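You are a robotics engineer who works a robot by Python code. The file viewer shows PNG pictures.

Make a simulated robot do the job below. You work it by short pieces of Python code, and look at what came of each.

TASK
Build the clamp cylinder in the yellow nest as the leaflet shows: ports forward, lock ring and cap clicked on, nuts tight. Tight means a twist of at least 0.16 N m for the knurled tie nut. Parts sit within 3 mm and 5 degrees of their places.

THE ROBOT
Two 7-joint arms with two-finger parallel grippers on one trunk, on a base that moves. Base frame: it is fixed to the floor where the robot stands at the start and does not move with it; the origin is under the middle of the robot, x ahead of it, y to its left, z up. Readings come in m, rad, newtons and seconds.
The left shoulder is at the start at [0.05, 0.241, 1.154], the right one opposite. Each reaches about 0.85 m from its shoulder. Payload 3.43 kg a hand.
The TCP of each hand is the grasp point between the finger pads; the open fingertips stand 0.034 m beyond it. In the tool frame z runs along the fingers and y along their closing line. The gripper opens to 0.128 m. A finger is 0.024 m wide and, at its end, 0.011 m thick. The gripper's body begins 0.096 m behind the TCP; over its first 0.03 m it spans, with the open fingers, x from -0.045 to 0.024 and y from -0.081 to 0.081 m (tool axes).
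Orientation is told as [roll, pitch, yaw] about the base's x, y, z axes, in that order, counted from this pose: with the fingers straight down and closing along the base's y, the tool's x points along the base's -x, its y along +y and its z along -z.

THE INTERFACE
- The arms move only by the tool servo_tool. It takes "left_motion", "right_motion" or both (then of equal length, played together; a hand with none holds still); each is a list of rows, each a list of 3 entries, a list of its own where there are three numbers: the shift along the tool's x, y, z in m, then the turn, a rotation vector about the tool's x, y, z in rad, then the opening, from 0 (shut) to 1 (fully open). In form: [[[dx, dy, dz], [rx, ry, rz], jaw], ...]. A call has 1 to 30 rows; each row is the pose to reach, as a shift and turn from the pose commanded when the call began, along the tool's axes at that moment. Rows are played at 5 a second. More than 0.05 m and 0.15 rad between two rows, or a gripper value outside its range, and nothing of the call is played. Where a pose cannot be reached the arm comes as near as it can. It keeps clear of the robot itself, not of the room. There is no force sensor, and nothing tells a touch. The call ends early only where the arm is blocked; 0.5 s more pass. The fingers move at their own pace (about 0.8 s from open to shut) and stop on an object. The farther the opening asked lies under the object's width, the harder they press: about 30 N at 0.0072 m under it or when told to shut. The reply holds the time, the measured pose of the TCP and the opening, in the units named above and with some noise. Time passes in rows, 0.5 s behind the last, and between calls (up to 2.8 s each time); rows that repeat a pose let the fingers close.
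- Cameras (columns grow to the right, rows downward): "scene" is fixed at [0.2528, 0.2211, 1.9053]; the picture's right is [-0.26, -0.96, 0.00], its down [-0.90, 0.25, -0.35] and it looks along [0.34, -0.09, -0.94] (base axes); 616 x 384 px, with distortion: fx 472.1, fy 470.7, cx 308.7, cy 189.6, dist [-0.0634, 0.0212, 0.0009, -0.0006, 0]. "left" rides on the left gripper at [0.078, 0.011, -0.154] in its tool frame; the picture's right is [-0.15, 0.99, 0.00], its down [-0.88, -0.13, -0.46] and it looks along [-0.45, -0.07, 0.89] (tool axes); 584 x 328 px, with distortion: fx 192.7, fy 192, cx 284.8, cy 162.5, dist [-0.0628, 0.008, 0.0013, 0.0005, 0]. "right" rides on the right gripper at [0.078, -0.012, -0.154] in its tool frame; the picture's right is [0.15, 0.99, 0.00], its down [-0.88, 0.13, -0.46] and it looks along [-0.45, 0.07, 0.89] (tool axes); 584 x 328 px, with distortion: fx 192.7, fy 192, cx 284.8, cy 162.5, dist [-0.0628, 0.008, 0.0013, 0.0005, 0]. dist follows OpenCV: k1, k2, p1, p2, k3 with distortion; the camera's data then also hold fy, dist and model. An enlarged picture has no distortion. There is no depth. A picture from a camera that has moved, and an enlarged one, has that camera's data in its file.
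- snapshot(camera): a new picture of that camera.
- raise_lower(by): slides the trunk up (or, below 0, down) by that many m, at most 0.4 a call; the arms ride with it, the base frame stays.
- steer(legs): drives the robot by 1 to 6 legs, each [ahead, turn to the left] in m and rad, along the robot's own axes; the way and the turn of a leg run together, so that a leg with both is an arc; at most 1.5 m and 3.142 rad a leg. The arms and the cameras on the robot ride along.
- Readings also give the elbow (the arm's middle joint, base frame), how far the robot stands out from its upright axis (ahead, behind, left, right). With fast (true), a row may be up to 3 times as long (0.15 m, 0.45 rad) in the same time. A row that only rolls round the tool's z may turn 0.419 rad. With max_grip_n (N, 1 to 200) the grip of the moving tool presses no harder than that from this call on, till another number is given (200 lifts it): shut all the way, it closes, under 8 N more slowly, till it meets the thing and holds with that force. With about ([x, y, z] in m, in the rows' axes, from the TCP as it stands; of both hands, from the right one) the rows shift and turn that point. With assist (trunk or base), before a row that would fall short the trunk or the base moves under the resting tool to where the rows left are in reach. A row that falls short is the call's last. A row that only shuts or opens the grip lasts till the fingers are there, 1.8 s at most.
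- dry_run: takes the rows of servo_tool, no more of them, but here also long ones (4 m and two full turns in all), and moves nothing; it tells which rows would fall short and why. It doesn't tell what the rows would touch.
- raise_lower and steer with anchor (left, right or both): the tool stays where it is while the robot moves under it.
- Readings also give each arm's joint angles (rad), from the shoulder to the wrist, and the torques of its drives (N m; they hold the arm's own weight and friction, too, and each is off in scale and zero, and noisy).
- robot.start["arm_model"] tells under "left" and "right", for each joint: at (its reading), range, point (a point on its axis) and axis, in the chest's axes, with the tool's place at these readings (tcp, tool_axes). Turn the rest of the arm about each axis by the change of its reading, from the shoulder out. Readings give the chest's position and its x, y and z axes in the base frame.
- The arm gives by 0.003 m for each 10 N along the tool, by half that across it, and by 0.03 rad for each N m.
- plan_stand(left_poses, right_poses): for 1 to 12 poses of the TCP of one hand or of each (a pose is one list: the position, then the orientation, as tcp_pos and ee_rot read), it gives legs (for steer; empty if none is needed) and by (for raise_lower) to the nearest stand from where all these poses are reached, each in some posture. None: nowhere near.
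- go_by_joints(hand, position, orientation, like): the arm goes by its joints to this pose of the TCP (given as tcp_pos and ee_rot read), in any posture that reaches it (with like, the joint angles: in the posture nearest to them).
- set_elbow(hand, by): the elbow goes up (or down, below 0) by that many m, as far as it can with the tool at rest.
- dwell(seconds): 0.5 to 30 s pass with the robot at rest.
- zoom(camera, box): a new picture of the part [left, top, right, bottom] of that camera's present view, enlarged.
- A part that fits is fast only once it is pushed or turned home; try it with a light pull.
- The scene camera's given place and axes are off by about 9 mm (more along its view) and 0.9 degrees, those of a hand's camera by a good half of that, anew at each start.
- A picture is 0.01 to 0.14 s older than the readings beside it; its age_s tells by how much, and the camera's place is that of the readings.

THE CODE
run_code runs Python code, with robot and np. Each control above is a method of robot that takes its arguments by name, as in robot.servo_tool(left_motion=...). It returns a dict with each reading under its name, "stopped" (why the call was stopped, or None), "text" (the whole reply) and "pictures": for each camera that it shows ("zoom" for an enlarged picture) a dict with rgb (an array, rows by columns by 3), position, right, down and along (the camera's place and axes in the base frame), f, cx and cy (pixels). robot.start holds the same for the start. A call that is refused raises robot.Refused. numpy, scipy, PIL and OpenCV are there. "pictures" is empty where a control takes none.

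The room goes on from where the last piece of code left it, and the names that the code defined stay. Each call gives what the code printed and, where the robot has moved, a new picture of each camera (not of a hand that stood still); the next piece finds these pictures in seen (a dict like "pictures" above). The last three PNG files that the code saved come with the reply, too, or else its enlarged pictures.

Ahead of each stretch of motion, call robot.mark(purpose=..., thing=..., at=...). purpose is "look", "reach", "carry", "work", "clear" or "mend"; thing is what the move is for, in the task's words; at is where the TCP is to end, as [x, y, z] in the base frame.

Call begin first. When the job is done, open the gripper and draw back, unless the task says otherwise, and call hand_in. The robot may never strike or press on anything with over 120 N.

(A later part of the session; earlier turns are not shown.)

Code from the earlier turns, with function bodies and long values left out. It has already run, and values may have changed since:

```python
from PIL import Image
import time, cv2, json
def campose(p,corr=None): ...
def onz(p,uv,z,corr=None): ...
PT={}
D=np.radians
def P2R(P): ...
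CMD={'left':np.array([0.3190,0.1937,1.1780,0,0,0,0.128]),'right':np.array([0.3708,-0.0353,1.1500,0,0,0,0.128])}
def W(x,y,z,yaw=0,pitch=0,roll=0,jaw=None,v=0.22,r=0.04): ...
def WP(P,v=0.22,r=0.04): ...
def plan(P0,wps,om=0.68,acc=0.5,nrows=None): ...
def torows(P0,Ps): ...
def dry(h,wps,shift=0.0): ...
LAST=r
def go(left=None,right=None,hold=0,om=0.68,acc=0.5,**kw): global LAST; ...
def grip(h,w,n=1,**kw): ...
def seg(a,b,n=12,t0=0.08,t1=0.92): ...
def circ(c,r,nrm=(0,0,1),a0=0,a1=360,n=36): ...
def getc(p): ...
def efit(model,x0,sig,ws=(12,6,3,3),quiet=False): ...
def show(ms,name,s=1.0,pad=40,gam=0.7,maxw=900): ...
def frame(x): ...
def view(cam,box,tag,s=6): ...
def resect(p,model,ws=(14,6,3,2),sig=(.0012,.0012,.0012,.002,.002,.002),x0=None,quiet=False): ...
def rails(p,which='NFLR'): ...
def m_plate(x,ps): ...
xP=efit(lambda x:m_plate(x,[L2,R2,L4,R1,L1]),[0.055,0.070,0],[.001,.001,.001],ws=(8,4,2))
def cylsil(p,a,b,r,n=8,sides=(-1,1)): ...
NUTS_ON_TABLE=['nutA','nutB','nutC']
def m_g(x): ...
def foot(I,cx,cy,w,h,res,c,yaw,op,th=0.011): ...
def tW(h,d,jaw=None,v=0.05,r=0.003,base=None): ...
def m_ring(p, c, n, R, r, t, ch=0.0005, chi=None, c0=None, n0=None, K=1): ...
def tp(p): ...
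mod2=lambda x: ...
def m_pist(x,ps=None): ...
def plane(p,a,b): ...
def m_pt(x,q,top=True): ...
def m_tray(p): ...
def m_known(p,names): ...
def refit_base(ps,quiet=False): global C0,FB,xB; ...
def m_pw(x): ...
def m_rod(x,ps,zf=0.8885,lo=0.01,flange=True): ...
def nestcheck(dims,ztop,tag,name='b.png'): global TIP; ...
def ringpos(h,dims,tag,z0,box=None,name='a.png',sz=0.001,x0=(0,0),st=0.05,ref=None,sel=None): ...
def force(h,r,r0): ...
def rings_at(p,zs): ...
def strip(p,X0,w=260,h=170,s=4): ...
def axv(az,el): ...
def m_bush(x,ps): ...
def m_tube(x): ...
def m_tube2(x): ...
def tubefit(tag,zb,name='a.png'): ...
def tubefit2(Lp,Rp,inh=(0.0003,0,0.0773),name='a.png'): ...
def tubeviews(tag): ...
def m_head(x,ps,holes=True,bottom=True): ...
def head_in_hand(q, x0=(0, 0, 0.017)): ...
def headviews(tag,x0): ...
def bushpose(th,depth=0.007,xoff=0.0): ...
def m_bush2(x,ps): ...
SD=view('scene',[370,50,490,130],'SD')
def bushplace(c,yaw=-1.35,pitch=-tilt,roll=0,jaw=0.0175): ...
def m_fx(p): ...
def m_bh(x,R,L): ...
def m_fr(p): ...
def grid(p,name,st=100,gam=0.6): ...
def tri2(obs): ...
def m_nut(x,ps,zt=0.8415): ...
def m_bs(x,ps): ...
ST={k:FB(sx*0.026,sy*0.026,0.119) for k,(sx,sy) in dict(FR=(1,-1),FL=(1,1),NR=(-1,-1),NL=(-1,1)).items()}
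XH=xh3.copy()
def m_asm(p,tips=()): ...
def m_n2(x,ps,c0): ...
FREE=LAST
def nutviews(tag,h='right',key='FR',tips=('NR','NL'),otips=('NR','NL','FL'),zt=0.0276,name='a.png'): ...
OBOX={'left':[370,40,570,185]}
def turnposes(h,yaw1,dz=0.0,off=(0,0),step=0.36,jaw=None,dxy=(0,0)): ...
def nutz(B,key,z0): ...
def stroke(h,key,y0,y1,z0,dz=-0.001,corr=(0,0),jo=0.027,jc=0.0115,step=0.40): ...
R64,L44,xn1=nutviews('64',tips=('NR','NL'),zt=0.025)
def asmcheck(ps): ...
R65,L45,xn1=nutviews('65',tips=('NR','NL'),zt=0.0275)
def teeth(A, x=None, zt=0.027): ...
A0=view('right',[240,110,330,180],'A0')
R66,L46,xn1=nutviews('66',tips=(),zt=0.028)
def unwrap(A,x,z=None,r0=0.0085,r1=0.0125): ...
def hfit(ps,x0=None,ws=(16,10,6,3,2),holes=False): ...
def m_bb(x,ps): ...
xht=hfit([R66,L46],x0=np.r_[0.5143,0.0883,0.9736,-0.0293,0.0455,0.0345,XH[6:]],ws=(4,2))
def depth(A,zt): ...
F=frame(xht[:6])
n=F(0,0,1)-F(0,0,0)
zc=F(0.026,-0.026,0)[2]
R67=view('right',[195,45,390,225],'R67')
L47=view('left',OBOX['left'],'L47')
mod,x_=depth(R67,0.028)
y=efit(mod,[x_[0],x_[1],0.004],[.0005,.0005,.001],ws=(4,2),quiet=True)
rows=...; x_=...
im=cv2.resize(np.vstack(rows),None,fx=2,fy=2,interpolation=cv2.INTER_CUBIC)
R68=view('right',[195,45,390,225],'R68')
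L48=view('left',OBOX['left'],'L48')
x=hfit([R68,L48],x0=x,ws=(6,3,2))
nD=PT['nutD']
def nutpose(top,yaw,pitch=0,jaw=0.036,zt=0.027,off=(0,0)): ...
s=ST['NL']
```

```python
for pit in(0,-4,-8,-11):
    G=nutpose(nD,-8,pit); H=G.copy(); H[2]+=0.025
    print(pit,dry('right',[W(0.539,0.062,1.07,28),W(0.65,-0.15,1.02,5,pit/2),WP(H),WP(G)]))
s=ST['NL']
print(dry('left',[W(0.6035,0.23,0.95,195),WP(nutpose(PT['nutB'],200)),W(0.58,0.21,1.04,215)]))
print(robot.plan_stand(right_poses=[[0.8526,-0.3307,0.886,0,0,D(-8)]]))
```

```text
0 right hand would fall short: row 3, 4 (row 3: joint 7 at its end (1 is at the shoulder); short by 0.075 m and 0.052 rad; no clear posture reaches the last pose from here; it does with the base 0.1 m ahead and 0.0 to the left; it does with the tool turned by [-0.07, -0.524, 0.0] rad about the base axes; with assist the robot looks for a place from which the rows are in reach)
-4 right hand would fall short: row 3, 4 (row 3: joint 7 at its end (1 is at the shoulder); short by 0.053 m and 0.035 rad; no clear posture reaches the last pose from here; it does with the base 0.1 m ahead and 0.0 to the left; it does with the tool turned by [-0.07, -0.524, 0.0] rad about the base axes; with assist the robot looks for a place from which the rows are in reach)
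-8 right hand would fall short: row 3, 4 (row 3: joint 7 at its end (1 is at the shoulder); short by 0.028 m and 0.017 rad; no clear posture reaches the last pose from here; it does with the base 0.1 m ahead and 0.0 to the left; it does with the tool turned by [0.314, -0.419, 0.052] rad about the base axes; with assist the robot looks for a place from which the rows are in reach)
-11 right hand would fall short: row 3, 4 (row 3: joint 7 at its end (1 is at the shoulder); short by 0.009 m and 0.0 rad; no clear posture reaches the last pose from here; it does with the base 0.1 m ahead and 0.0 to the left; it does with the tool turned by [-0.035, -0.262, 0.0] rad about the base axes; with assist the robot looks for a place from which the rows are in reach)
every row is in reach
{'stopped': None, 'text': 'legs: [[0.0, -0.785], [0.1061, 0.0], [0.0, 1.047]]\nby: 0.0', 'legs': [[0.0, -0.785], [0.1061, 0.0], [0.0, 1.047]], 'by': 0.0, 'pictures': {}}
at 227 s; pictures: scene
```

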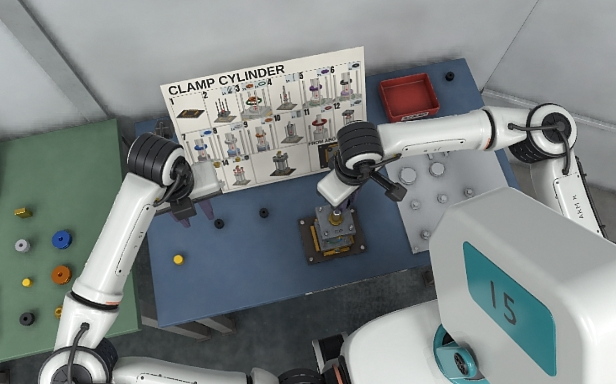

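```python
print('bin corners',[np.round(onz(SD,uv,0.87,getc(SD)),3) for uv in((345,146),(424,350),(135,415))])
GD=nutpose(nD,-12,-20); HD=GD.copy(); HD[2]+=0.022
GB=nutpose(PT['nutB'],200); HB=GB.copy(); HB[2]+=0.02
robot.mark(purpose='clear',thing='knurled tie nut',at=[0.5391,0.0621,1.06])
grip('right',0.028)
robot.mark(purpose='reach',thing='knurled tie nuts',at=[float(v) for v in GD[:3]])
H1=HD.copy(); H1[2]+=0.04; H1[0]-=0.005
wr=[W(0.5395,0.0617,1.062,28,jaw=0.028,v=0.15,r=0.015),W(0.66,-0.16,1.04,3,-10,jaw=0.036,r=0.08),WP(H1,v=0.2,r=0.02),WP(HD,v=0.07)]
Pr=plan(CMD['right'],wr); H2=HB.copy(); H2[2]+=0.04
Pl=plan(CMD['left'],[WP(H2,r=0.03),WP(HB,v=0.06)],nrows=len(Pr))
print(robot.dry_run(right_motion=torows(CMD['right'],Pr),left_motion=torows(CMD['left'],Pl))['text'])
r=go(right=Pr,left=Pl,hold=1)
R69=view('right',[195,45,390,225],'R69'); L49=view('left',[185,45,380,225],'L49')
Image.fromarray(R69['rgb']).save('a.png'); Image.fromarray(L49['rgb']).save('b.png')
```

```text
bin corners [array([ 0.867, -0.265,  0.87 ]), array([ 0.763, -0.263,  0.87 ]), array([ 0.764, -0.136,  0.87 ])]
t=227.7 rows=1 right cmd [0.5391 0.0621 1.0202] [28.  0.  0.] err mm [-1.3  0.5  0.2] mrad [3. 3. 1.] open 0.0284 
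   q [1.827, 0.044, -1.532, 1.518, -1.314, 1.63, -2.145] tau [14.39, 1.03, 6.3, -0.78, 0.13, 0.03, -0.09] chest [0.1438, -0.0003, 1.1527]
every row is in reach
t=231.9 rows=19 left cmd [0.6035 0.2299 0.906 ] [200.   0.   0.] err mm [-0.6 -0.5 -0.1] mrad [ 4. -4. -0.] open 0.0351 
   q [1.845, 0.812, -1.962, 1.805, -1.433, 1.344, 1.292] tau [13.07, -1.88, 6.95, -1.54, 0.02, 0.03, -0.02] chest [0.1437, -0.0003, 1.1522]
t=231.9 rows=19 right cmd [ 0.8436 -0.3288  0.9064] [-12. -20.   0.] err mm [ 0.7 -1.  -0.9] mrad [0. 0. 3.] open 0.035 
   q [1.562, 0.524, -1.663, 0.812, -1.684, 1.19, -2.609] tau [17.91, -0.56, 4.82, -0.74, -0.18, -0.39, -0.07] chest [0.1437, -0.0003, 1.1522]
at 232 s; pictures: scene, right, left, a.png, b.png
```

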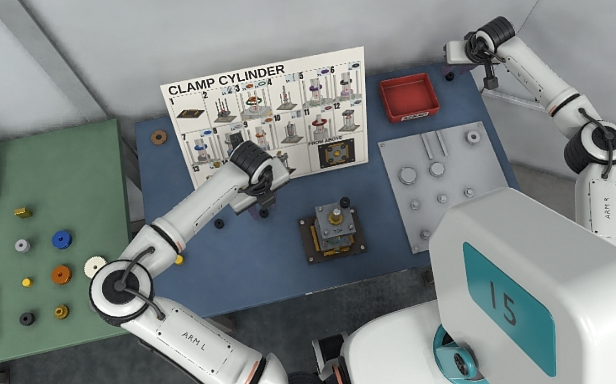

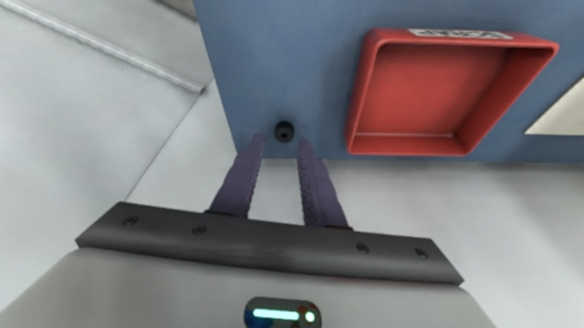

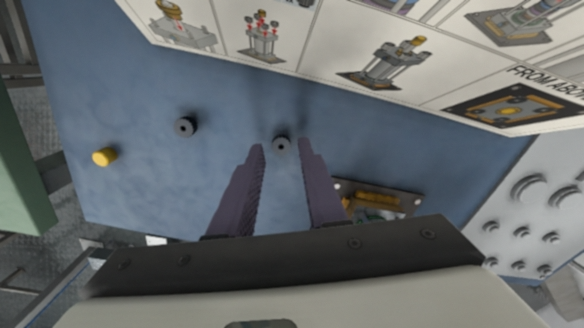

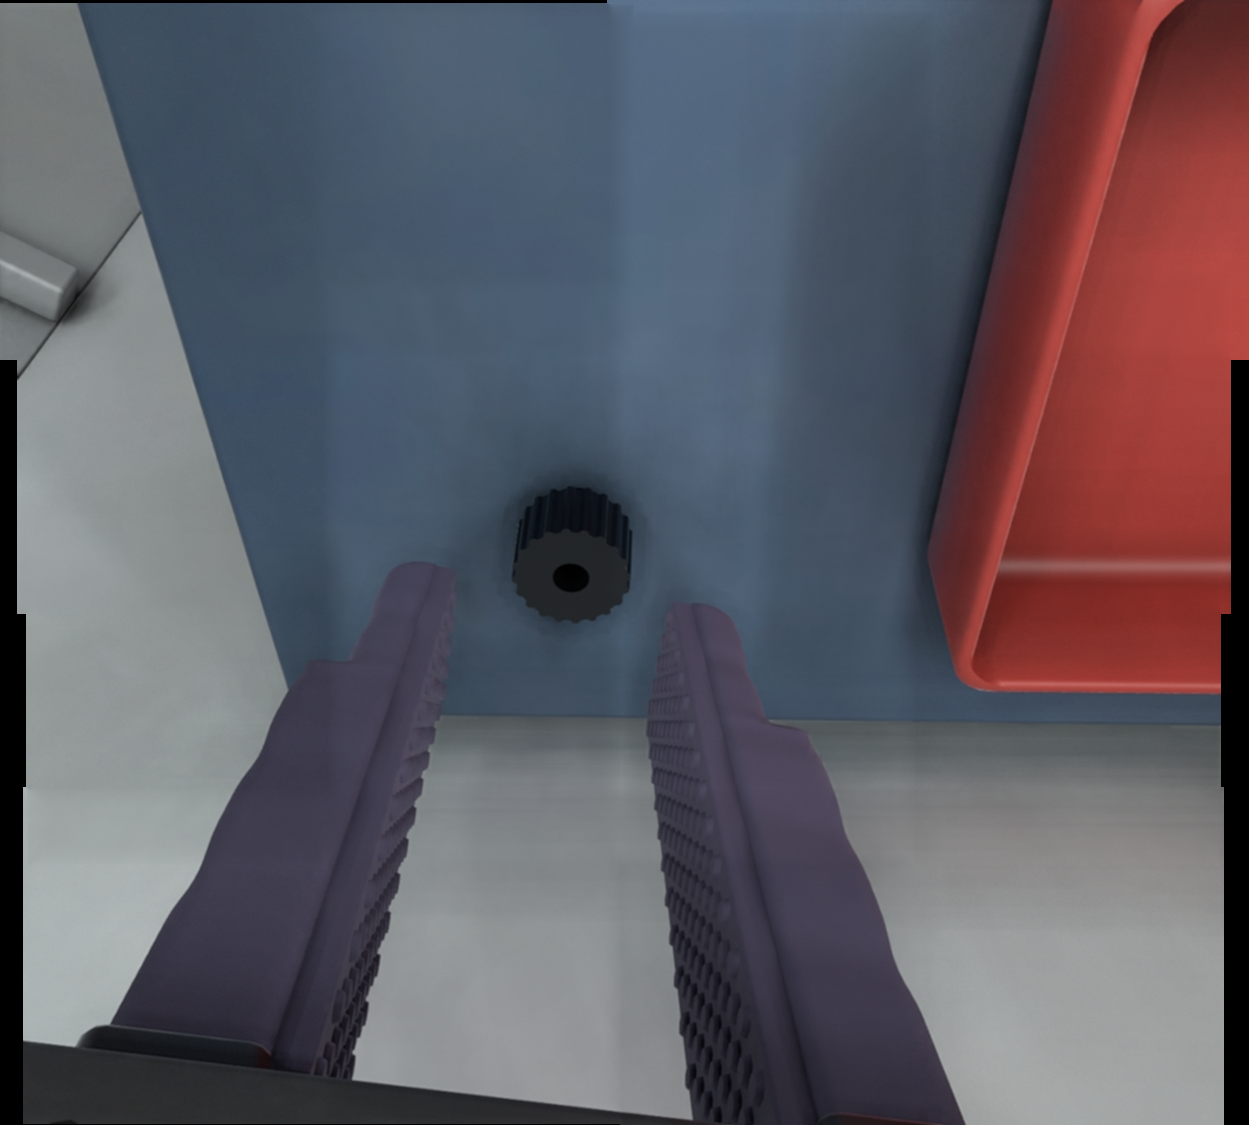

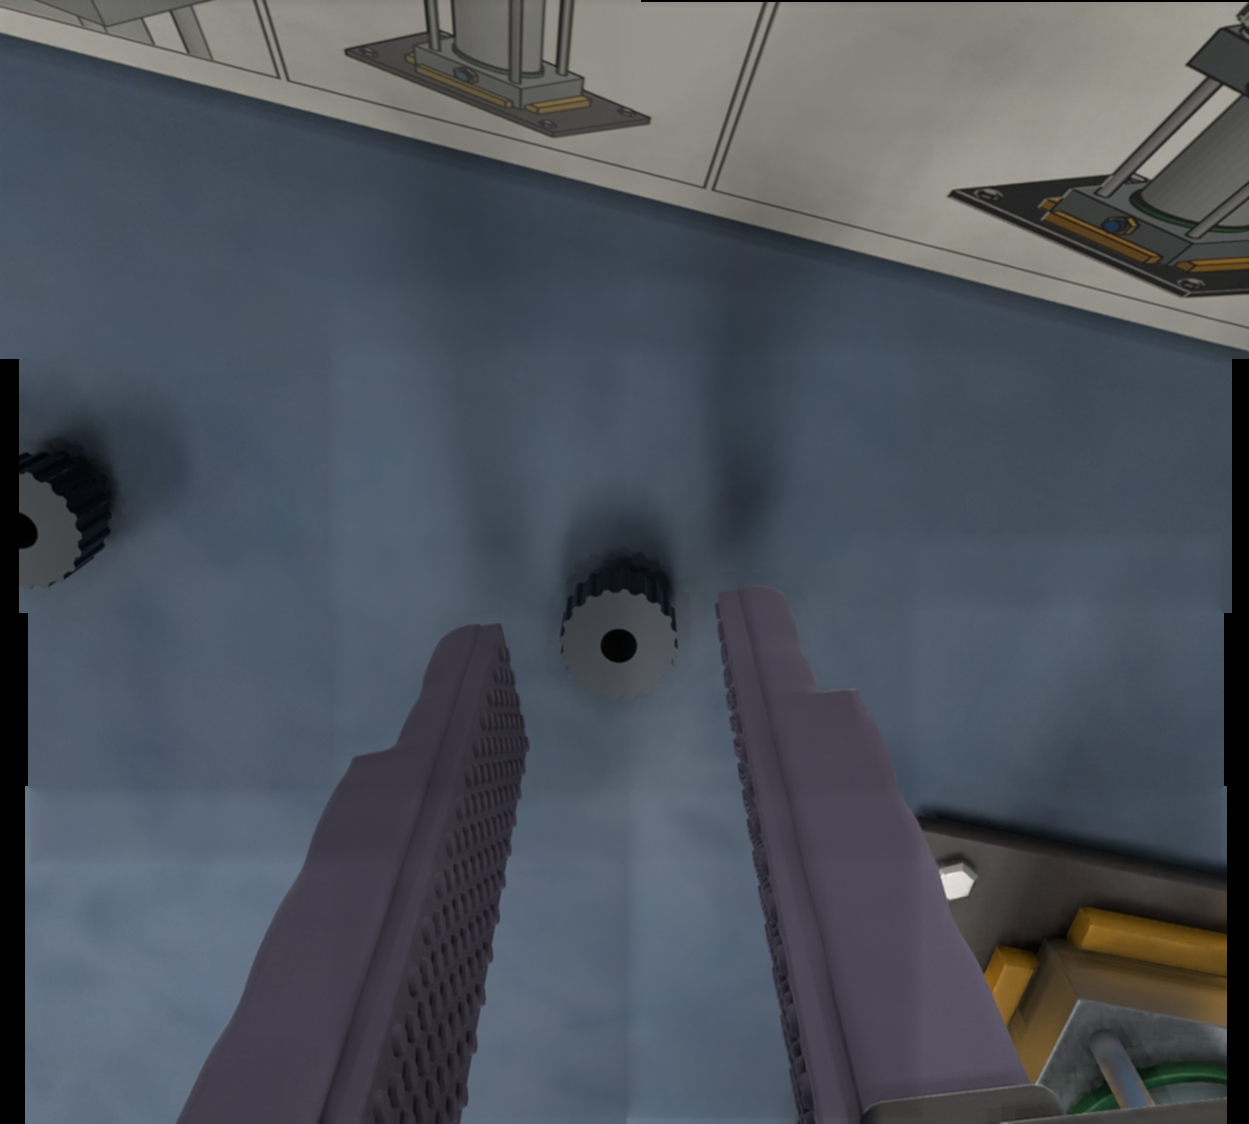

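```python
def nutoff(p,h,guess):
    pt,Rt=resect(p,None,quiet=True)
    mod=lambda x:[(p,circ([x[0],x[1],0.859],0.0031,n=16)),(p,circ([x[0],x[1],0.859],0.0106,n=40))]
    x=efit(mod,guess[:2],[.002,.002],ws=(12,6,3),quiet=True); X=np.array([x[0],x[1],0.859]); print(h,'nut',X,'tcp-cmd',np.round(1e3*(pt-CMD[h][:3]),1),'nut from tcp, less cmd',np.round(1e3*((X-pt)-(guess-CMD[h][:3])),2))
    return (X-pt)-(guess-CMD[h][:3]),X
dD,XD=nutoff(R69,'right',nD); dB,XB=nutoff(L49,'left',PT['nutB'])
Lf=view('left',[130,0,460,110],'Lf',s=5); Image.fromarray(Lf['rgb']).save('a.png')
Sf=view('scene',[190,130,380,200],'Sf'); Image.fromarray(Sf['rgb']).save('b.png')
Lc=view('left',[70,95,210,185],'Lc'); Lc['corr']=L49['corr']; grid(Lc,'c.png')
```

```text
right nut [ 0.8516 -0.3299  0.859 ] tcp-cmd [ 0.6 -1.1 -0.6] nut from tcp, less cmd [-1.54  1.85  0.62]
left nut [0.6035 0.2299 0.859 ] tcp-cmd [ 0.3 -0.3  0.3] nut from tcp, less cmd [-0.27  0.31 -0.28]
at 232 s; pictures: a.png, b.png, c.png
```

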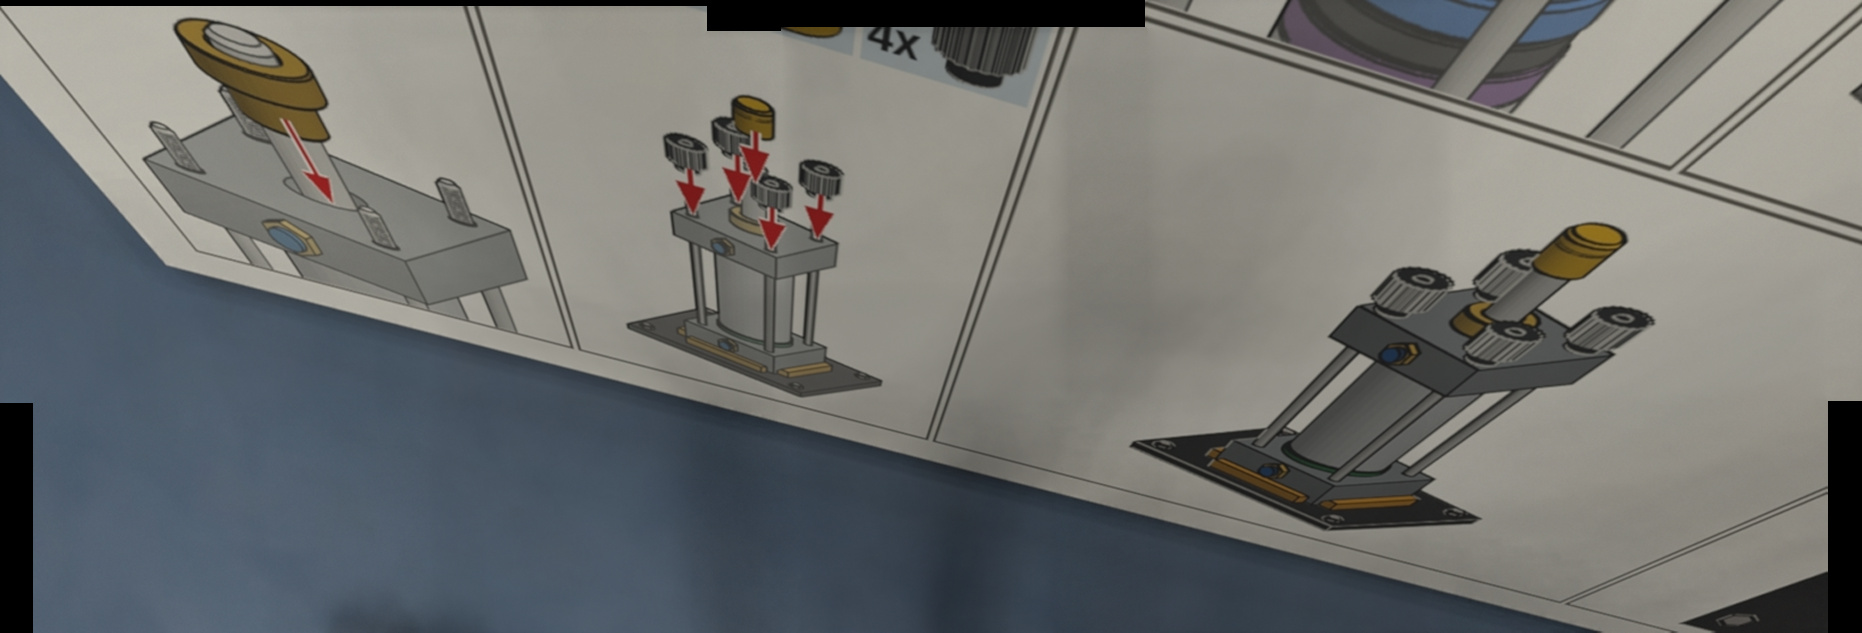

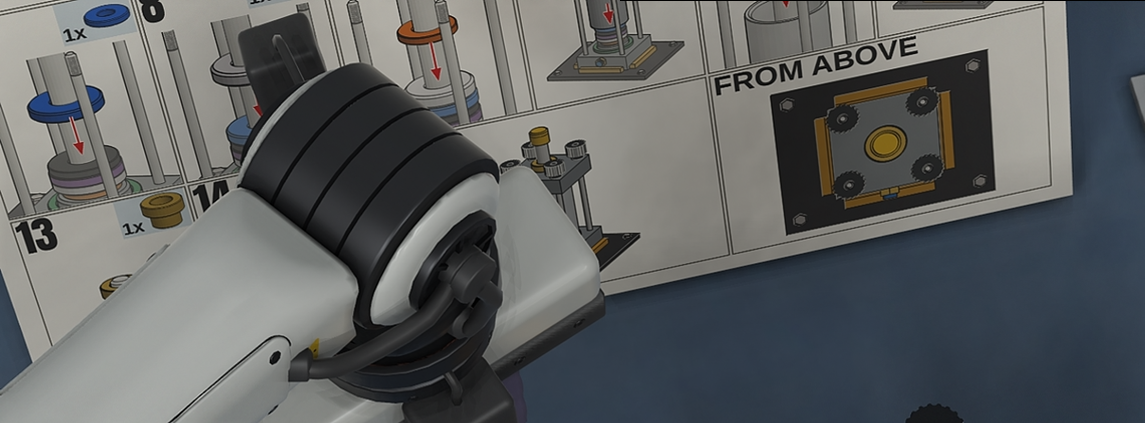

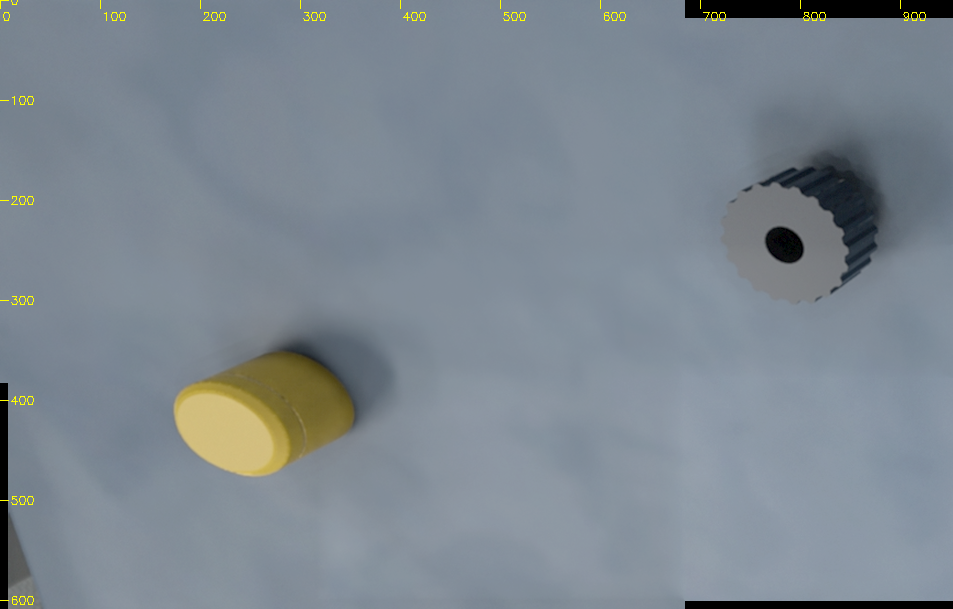

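```python
GD2=GD.copy(); GD2[:3]+=[-0.0012,0.0015,0.0002]; GB2=GB.copy(); GB2[:3]+=[-0.0002,0.0002,-0.0002]
go(right=[WP(GD2,v=0.04)],left=[WP(GB2,v=0.04)])
Pr=CMD['right'].copy(); Pr[6]=0.0115; Pl=CMD['left'].copy(); Pl[6]=0.0115
go(right=np.array([Pr]),left=np.array([Pl]))
NUTS_ON_TABLE.remove('nutB')
s=ST['NL']; zh=s[2]+0.0025+0.018+0.027
robot.mark(purpose='carry',thing='knurled tie nuts',at=[float(s[0]),float(s[1]),1.021])
Pl=plan(CMD['left'],[W(0.6035,0.2299,1.0,205,r=0.05),W(0.52,0.165,1.055,238,r=0.03),W(s[0],s[1],zh+0.012,256,v=0.15,r=0.008),W(s[0],s[1],zh,258,v=0.04)])
U=CMD['right'].copy(); U[:3]+=[-0.01,0,0.08]
Pr=plan(CMD['right'],[WP(U,r=0.05),W(0.52,-0.15,1.07,-1.35,-20)],nrows=len(Pl))
print(len(Pl),len(Pr))
test=np.vstack([Pl[::2],Pl[-1:]]+[[[s[0],s[1],1.018,D(y),0,0,0.0115]] for y in(258,180,90,0,-60,-80,-95)])
print(robot.dry_run(left_motion=torows(CMD['left'],test))['text']); print(robot.dry_run(right_motion=torows(CMD['right'],Pr))['text'])
q=tp(R69); P=Pr[-1]; 
for X in(ST['NL'],ST['NR'],np.array([0.514,0.089,0.85])):
    Xt=P2R(P).T@(X-P[:3]); o,Rc=campose(q,getc(q)); v=(Xt-o)@Rc; print(284.8+192.7*v[0]/v[2],162.5+192*v[1]/v[2])
```

```text
t=233.0 rows=4 left cmd [0.6033 0.2301 0.8858] [200.   0.   0.] err mm [-0.6 -1.4 -0.1] mrad [ 4. -4. -0.] open 0.0351 
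   q [1.805, 0.808, -1.976, 1.803, -1.47, 1.306, 1.302] tau [13.24, -1.24, 6.96, -1.33, 0.0, 0.02, 0.0] chest [0.1437, -0.0003, 1.1522]
t=233.0 rows=4 right cmd [ 0.8424 -0.3273  0.8846] [-12. -20.   0.] err mm [-0.9  1.7 -0.3] mrad [0. 0. 3.] open 0.035 
   q [1.527, 0.522, -1.67, 0.82, -1.696, 1.155, -2.59] tau [18.91, 0.18, 4.05, 0.11, -0.05, -0.34, -0.01] chest [0.1437, -0.0003, 1.1522]
t=233.8 rows=1 left cmd [0.6033 0.2301 0.8858] [200.   0.   0.] err mm [-0.6 -1.4 -0.1] mrad [ 4. -4. -0.] open 0.0198 
   q [1.805, 0.808, -1.977, 1.805, -1.47, 1.306, 1.302] tau [12.43, -2.14, 6.78, -1.67, -0.02, 0.08, -0.01] chest [0.1437, -0.0003, 1.1522]
t=233.8 rows=1 right cmd [ 0.8424 -0.3273  0.8846] [-12. -20.   0.] err mm [-0.9  1.8 -0.2] mrad [0. 0. 3.] open 0.0196 
   q [1.529, 0.522, -1.67, 0.82, -1.696, 1.155, -2.59] tau [18.78, 0.26, 4.52, 0.09, -0.04, -0.28, -0.05] chest [0.1437, -0.0003, 1.1522]
12 13
left hand would fall short: row 14 (row 14: joint 6, 7 at its end (1 is at the shoulder); short by 0.0 m and 0.244 rad; another posture of the arm reaches the last pose; with assist the robot looks for a place from which the rows are in reach)
every row is in reach
520.2185178865358 118.81994734138007
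478.217139401899 111.68337363269843
428.4618236076897 83.36291358722661
at 234 s; pictures: scene, right, left
```

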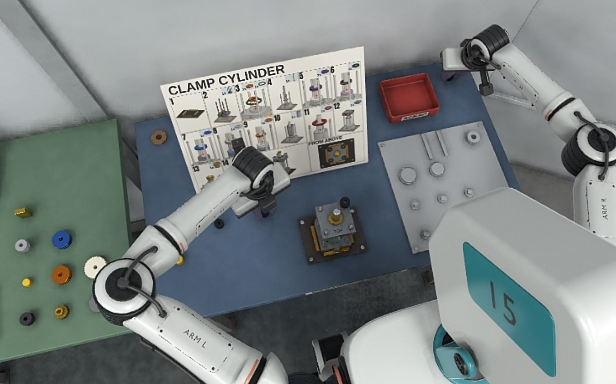

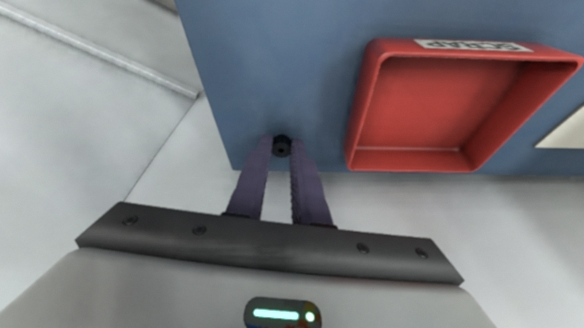

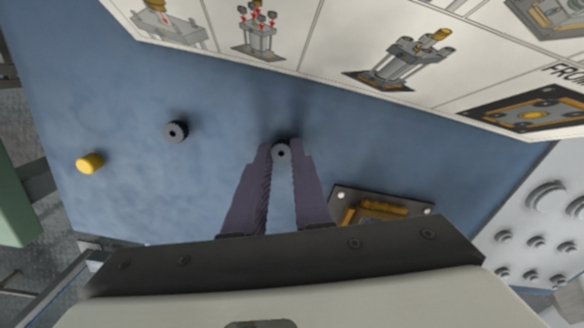

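```python
def lplan(y): return plan(CMD['left'],[W(0.6035,0.2299,1.0,208,r=0.05),W(0.52,0.165,1.055,y-24,r=0.03),W(s[0],s[1],zh+0.012,y-2,v=0.15,r=0.008),W(s[0],s[1],zh,y,v=0.04)])
best=258
for y in(270,278,285):
    Pl=lplan(y); test=np.vstack([Pl,[[s[0],s[1],1.018,D(y),0,0,0.0115]]]); t=robot.dry_run(left_motion=torows(CMD['left'],test))['text']; print(y,t)
    if t.startswith('every'): best=y
YL0=best-3; Pl=lplan(YL0)
r=go(left=Pl,right=Pr,hold=1)
OBOX['right']=[390,30,570,170]
L50=view('left',[185,45,380,225],'L50'); R70=view('right',OBOX['right'],'R70')
Image.fromarray(L50['rgb']).save('a.png'); Image.fromarray(R70['rgb']).save('b.png'); print([l for l in LAST['text'].split('\n') if 'allow' in l])
```

```text
270 every row is in reach
278 every row is in reach
285 every row is in reach
t=237.4 rows=16 left cmd [0.4883 0.1157 1.0344] [282.   0.   0.] err mm [-1.3 -1.5  0.6] mrad [1. 3. 1.] open 0.0198 
   q [2.464, 0.511, -2.136, 2.087, -0.895, 1.215, 3.004] tau [8.99, -0.95, 5.13, -4.18, -0.1, 0.11, -0.03] chest [0.1437, -0.001, 1.1538]
t=237.4 rows=16 right cmd [ 0.52 -0.15  1.07] [ -1.4 -20.    0. ] err mm [0.4 0.4 0.9] mrad [ 2.  2. -1.] open 0.0191 
   q [2.021, 0.778, -1.501, 2.257, -1.424, 1.642, -1.632] tau [10.77, -0.82, 5.24, -2.23, -0.38, -0.12, -0.04] chest [0.1437, -0.001, 1.1538]
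["left joints allow a turn about the tool's z of: [6.283, -0.349]", "right joints allow a turn about the tool's z of: [4.712, -1.396]"]
at 237 s; pictures: scene, right, left, a.png, b.png
```

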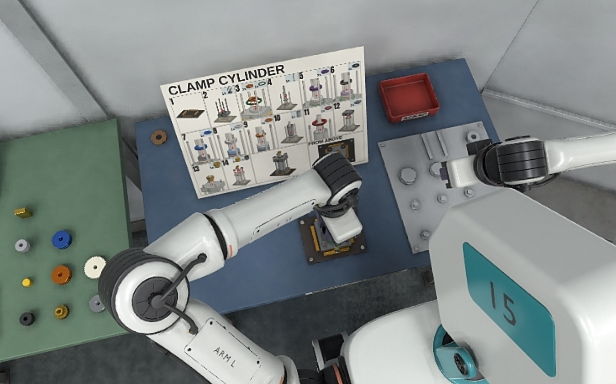

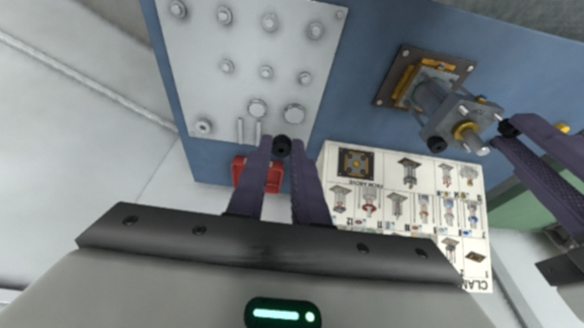

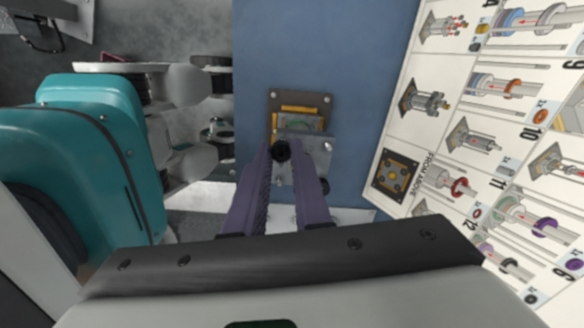

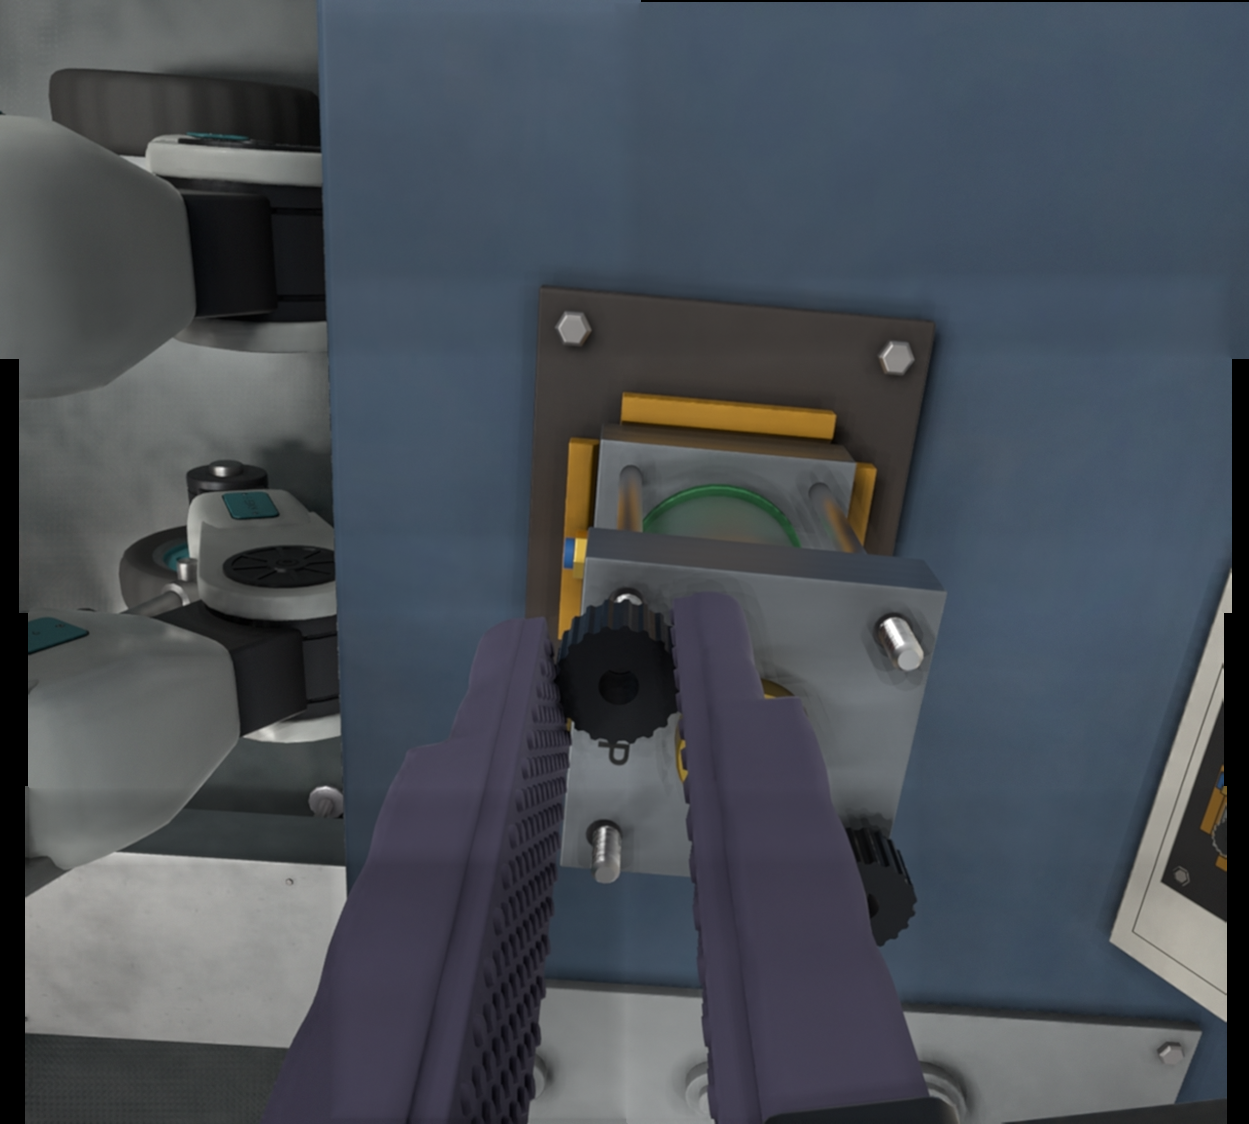

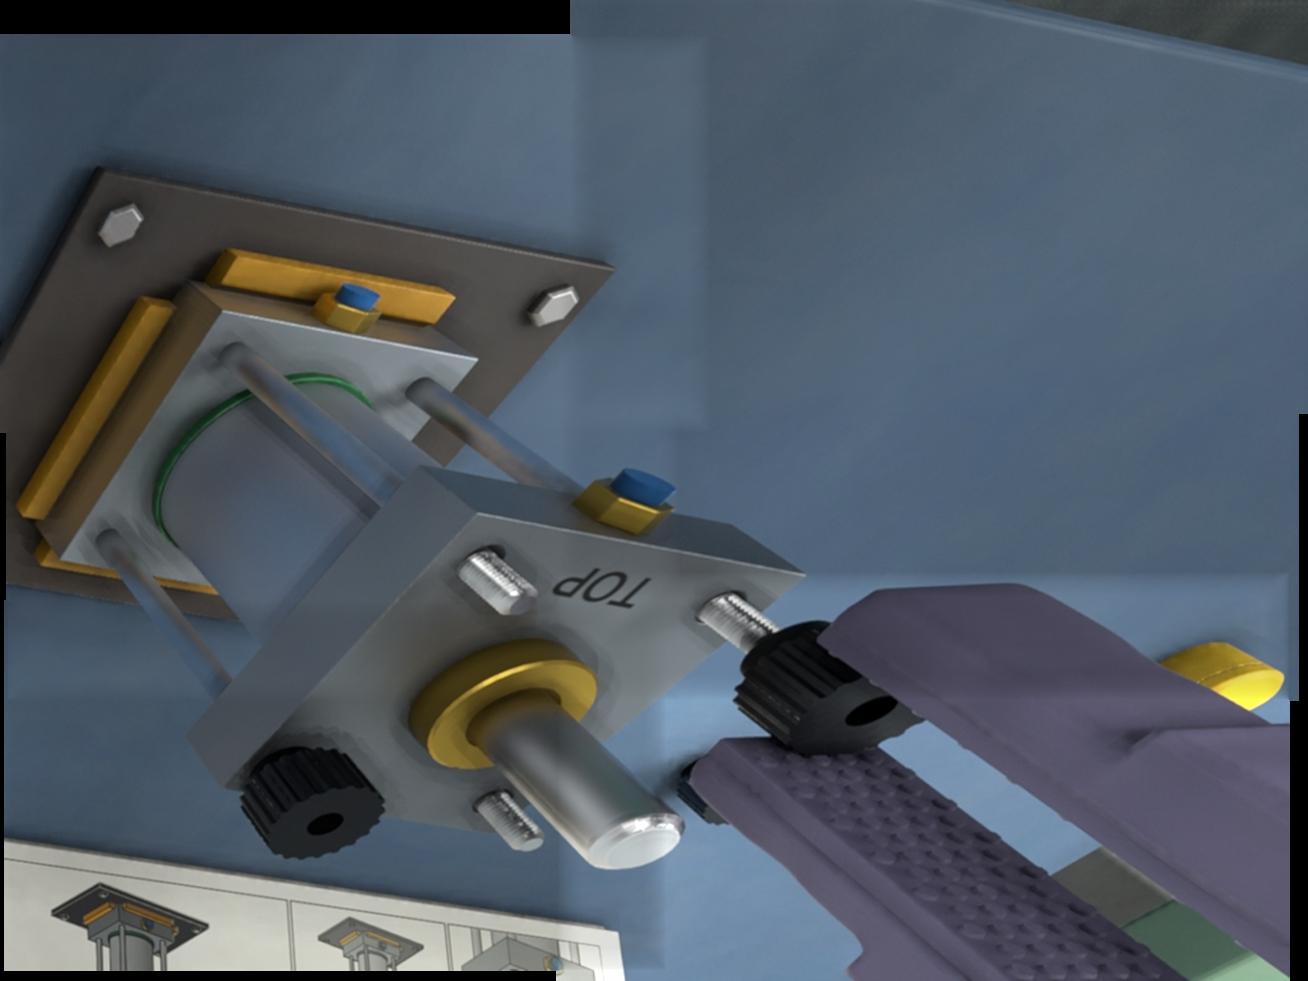

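```python
OBOX['right']=[365,30,560,170]
R70=view('right',OBOX['right'],'R70')
def m_pl(p): return rails(p)+m_plate(xP,[p])
for p in(L50,R70): resect(p,m_pl)
XH0=XH.copy()
def m_bb(x,ps,tips):
    F=frame(x); a=0.035; M=[]; sg=dict(FR=(1,-1),FL=(1,1),NR=(-1,-1),NL=(-1,1))
    for p,tt in zip(ps,tips):
        od=campose(p,getc(p))[0]-np.array([0.5137,0.0892,0.868])
        for A,B,d in(((a,a),(a,-a),od[0]),((-a,a),(-a,-a),-od[0]),((a,a),(-a,a),od[1]),((a,-a),(-a,-a),-od[1])):
            if d>0.05: M.append((p,seg(F(*A,0),F(*B,0),14)))
        for k in tt: M.append((p,circ(F(sg[k][0]*0.026,sg[k][1]*0.026,0.119),0.00195,n=12)))
    return M
def refit(ps,tips):
    global XH,XBB,ST
    XBB=efit(lambda x:m_bb(x,ps,tips),XBB,[.0005,.0005,.0001,.01,.002,.002],ws=(8,4,2)); F=frame(XBB)
    ST={k:F(sx*0.026,sy*0.026,0.119) for k,(sx,sy) in dict(FR=(1,-1),FL=(1,1),NR=(-1,-1),NL=(-1,1)).items()}; print({k:np.round(v,4) for k,v in ST.items()})
    XH=hfit(ps,ws=(8,4,2))
XBB=np.array([0.5137,0.089,0.8679,-0.03,0,0])
refit([L50,R70],[('FL','NR'),('NR','FL')])
pt,Rt=resect(L50,lambda p:m_asm(p,('FL','NR'))); resect(R70,lambda p:m_asm(p,('FL','NR')))
c0=pt+Rt@[0,0,0.027]
xn2=efit(lambda x:m_n2(x,[L50,R70],c0),[*c0,0,0],[.001,.001,.001,.02,.02],ws=(10,6,3,2)); print('in tool',Rt.T@(xn2[:3]-pt),'off stud mm',1e3*(xn2[:3]-ST['NL']),np.degrees(xn2[3:]))
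show(m_n2(xn2,[L50,R70],c0),'a.png',s=4,pad=30,gam=0.45)
show(m_head(XH,[L50,R70],holes=False)+m_bb(XBB,[L50,R70],[('FL','NR'),('NR','FL')]),'b.png',s=1.6)
```

```text
L50 true-cmd mm [-0.68 -1.23  0.01] mrad [-0.4  4.3  0.4] true-read [ 0.7  0.2 -0.6]
R70 true-cmd mm [ 0.43 -0.17  0.08] mrad [ 1.6  1.7 -0.9] true-read [ 0.  -0.6 -0.8]
fit [ 0.5137  0.0889  0.8679 -0.0275  0.0012  0.0003] 
  sd [0.0001 0.0001 0.0001 0.0018 0.0011 0.0011] med res px 0.12 used 66/90
{'FR': array([0.539 , 0.0621, 0.9868]), 'FL': array([0.5404, 0.1141, 0.9869]), 'NR': array([0.487 , 0.0635, 0.9868]), 'NL': array([0.4884, 0.1155, 0.9869])}
fit [ 0.5134  0.0892  0.972  -0.0353  0.0004 -0.0063  0.0197  0.0037  0.0104] 
  sd [0.0001 0.0001 0.0001 0.0024 0.0029 0.0039 0.     0.0001 0.0001] med res px 0.24 used 81/142
head moved mm [-0.08 -0.3  -0.26] yaw,roll,pitch deg [-0.42  0.08 -0.3 ]
L50 true-cmd mm [-0.88 -1.25 -0.02] mrad [-0.3  3.3  0.4] true-read [ 0.5  0.2 -0.6]
R70 true-cmd mm [ 0.48 -0.23  0.32] mrad [ 1.3  2.2 -0.9] true-read [ 0.1 -0.6 -0.6]
fit [ 0.4871  0.1148  1.0081 -0.0012  0.0055] 
  sd [0.0001 0.0001 0.0001 0.0142 0.0172] med res px 0.40 used 38/88
in tool [ 0.0005 -0.0002  0.0263] off stud mm [-1.3243 -0.6694 21.1769] [-0.0703  0.3161]
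at 237 s; pictures: a.png, b.png
```

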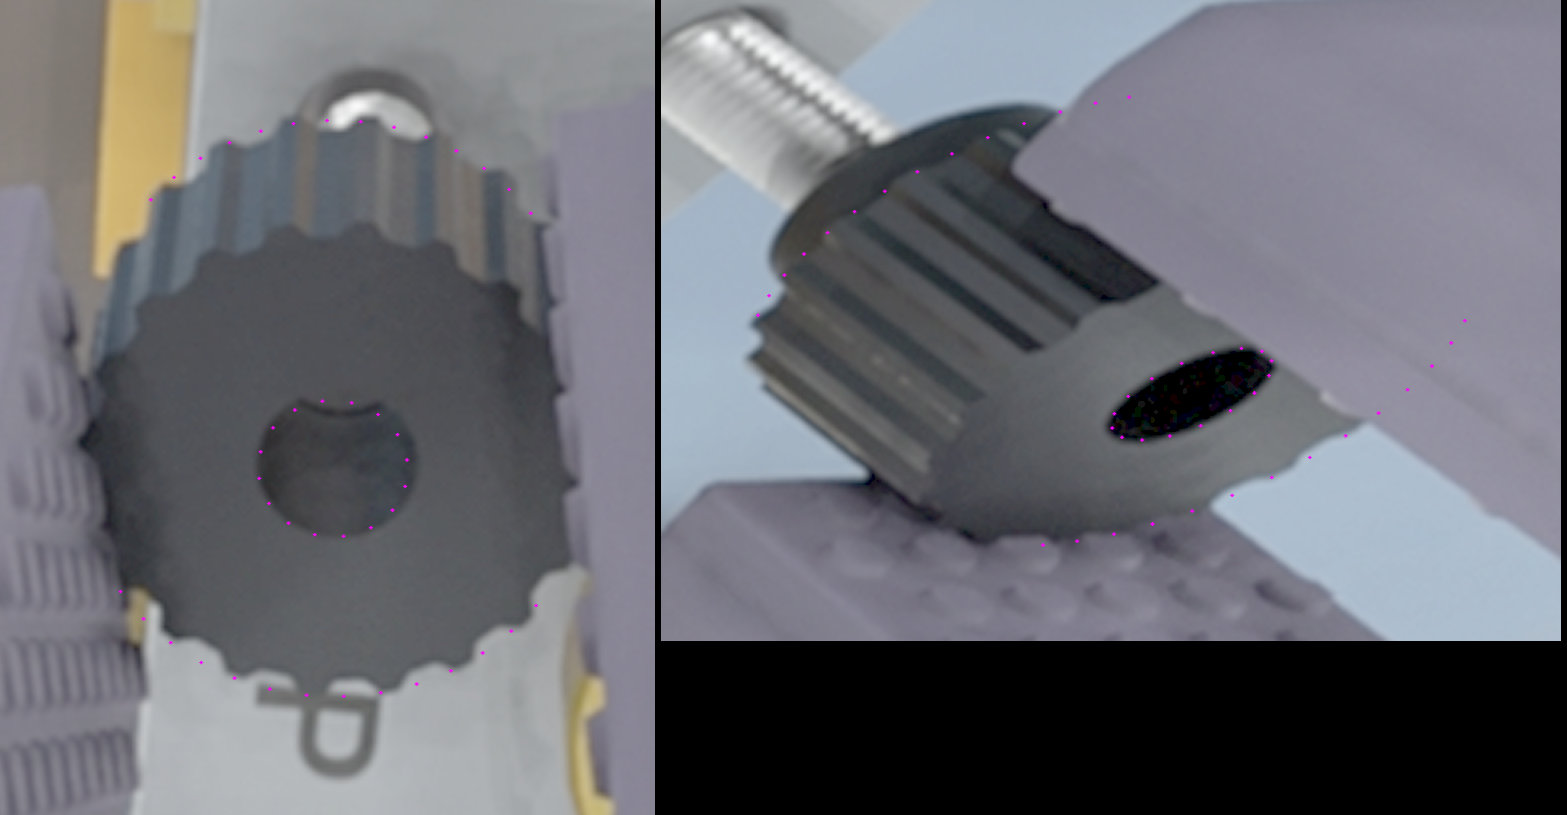

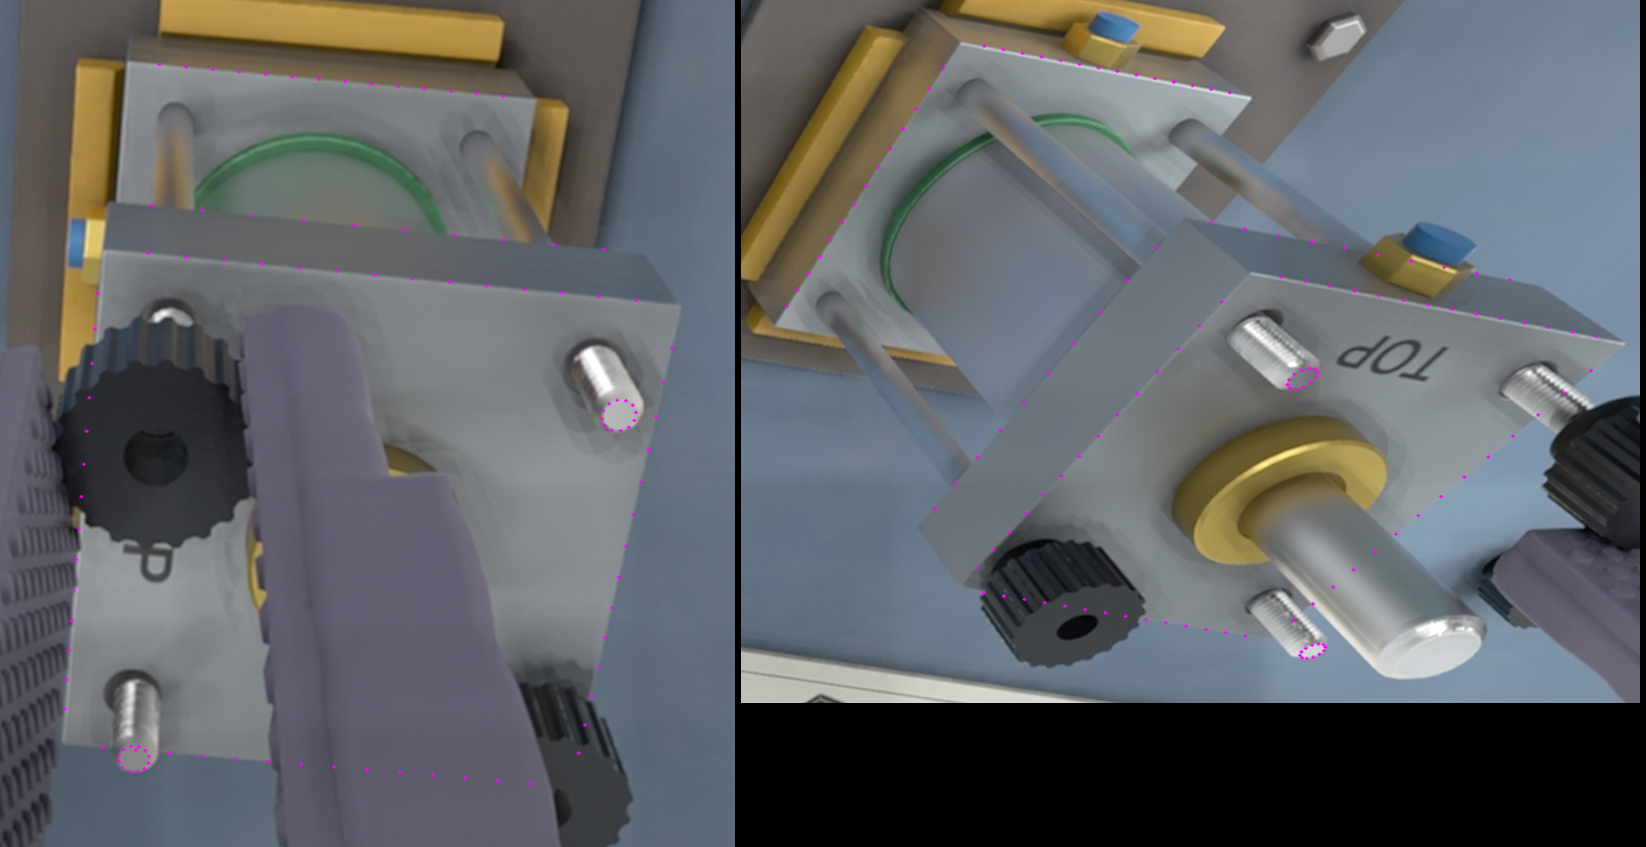

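```python
def setdown(h,dxy,ztop,pre=0.0013):
    global FREE
    FREE=LAST; P0=CMD[h].copy(); A=P0.copy(); A[:2]+=dxy; A[2]-=max(0.001,ztop-1.0062); B=A.copy(); B[2]=P0[2]-(ztop-1.0018)
    r=go(**{h:[WP(A,v=0.012,r=0.0005),WP(B,v=0.015)]}); f=force(h,r,FREE); print(f)
    if abs(f[2])>4.5: print('LOAD'); return False
    B[2]=P0[2]-(ztop-0.9953+pre); r=go(**{h:[WP(B,v=0.02)]}); print(force(h,r,FREE)); return True
setdown('left',(0.0008,0.0003),1.0081)
L51,R71,xn2=nutviews('71',h='left',key='NL',tips=('FL','NR'),otips=('FL','NR'),zt=0.0263)
```

```text
t=238.3 rows=3 left cmd [0.4891 0.116  1.0281] [282.   0.   0.] err mm [-1.1  0.7 -0.1] mrad [1. 5. 1.] open 0.0198 
   q [2.45, 0.511, -2.147, 2.093, -0.909, 1.203, 3.004] tau [9.33, -1.41, 4.87, -4.37, -0.19, 0.16, -0.04] chest [0.1439, -0.001, 1.1538]
[0.5001 0.2768 0.    ]
t=239.2 rows=3 left cmd [0.4891 0.116  1.0203] [282.   0.   0.] err mm [-1.   0.3  1.6] mrad [1. 3. 1.] open 0.0198 
   q [2.456, 0.497, -2.173, 2.1, -0.913, 1.171, 3.004] tau [7.88, -2.04, 3.93, -3.67, -0.01, -0.04, -0.1] chest [0.1438, 0.0002, 1.1532]
[ 0.6387 -0.5192 -5.0959]
A71 true-cmd mm [-0.52 -0.92  1.37] mrad [2.5 2.8 0.7] true-read [ 0.5 -1.3 -0.2]
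nut top 0.9950 in tool [ 0.71  0.18 26.72] off stud mm [0.15 0.34 8.07] tilt [0.1 0.3]
at 239 s; pictures: scene, left, a.png
```

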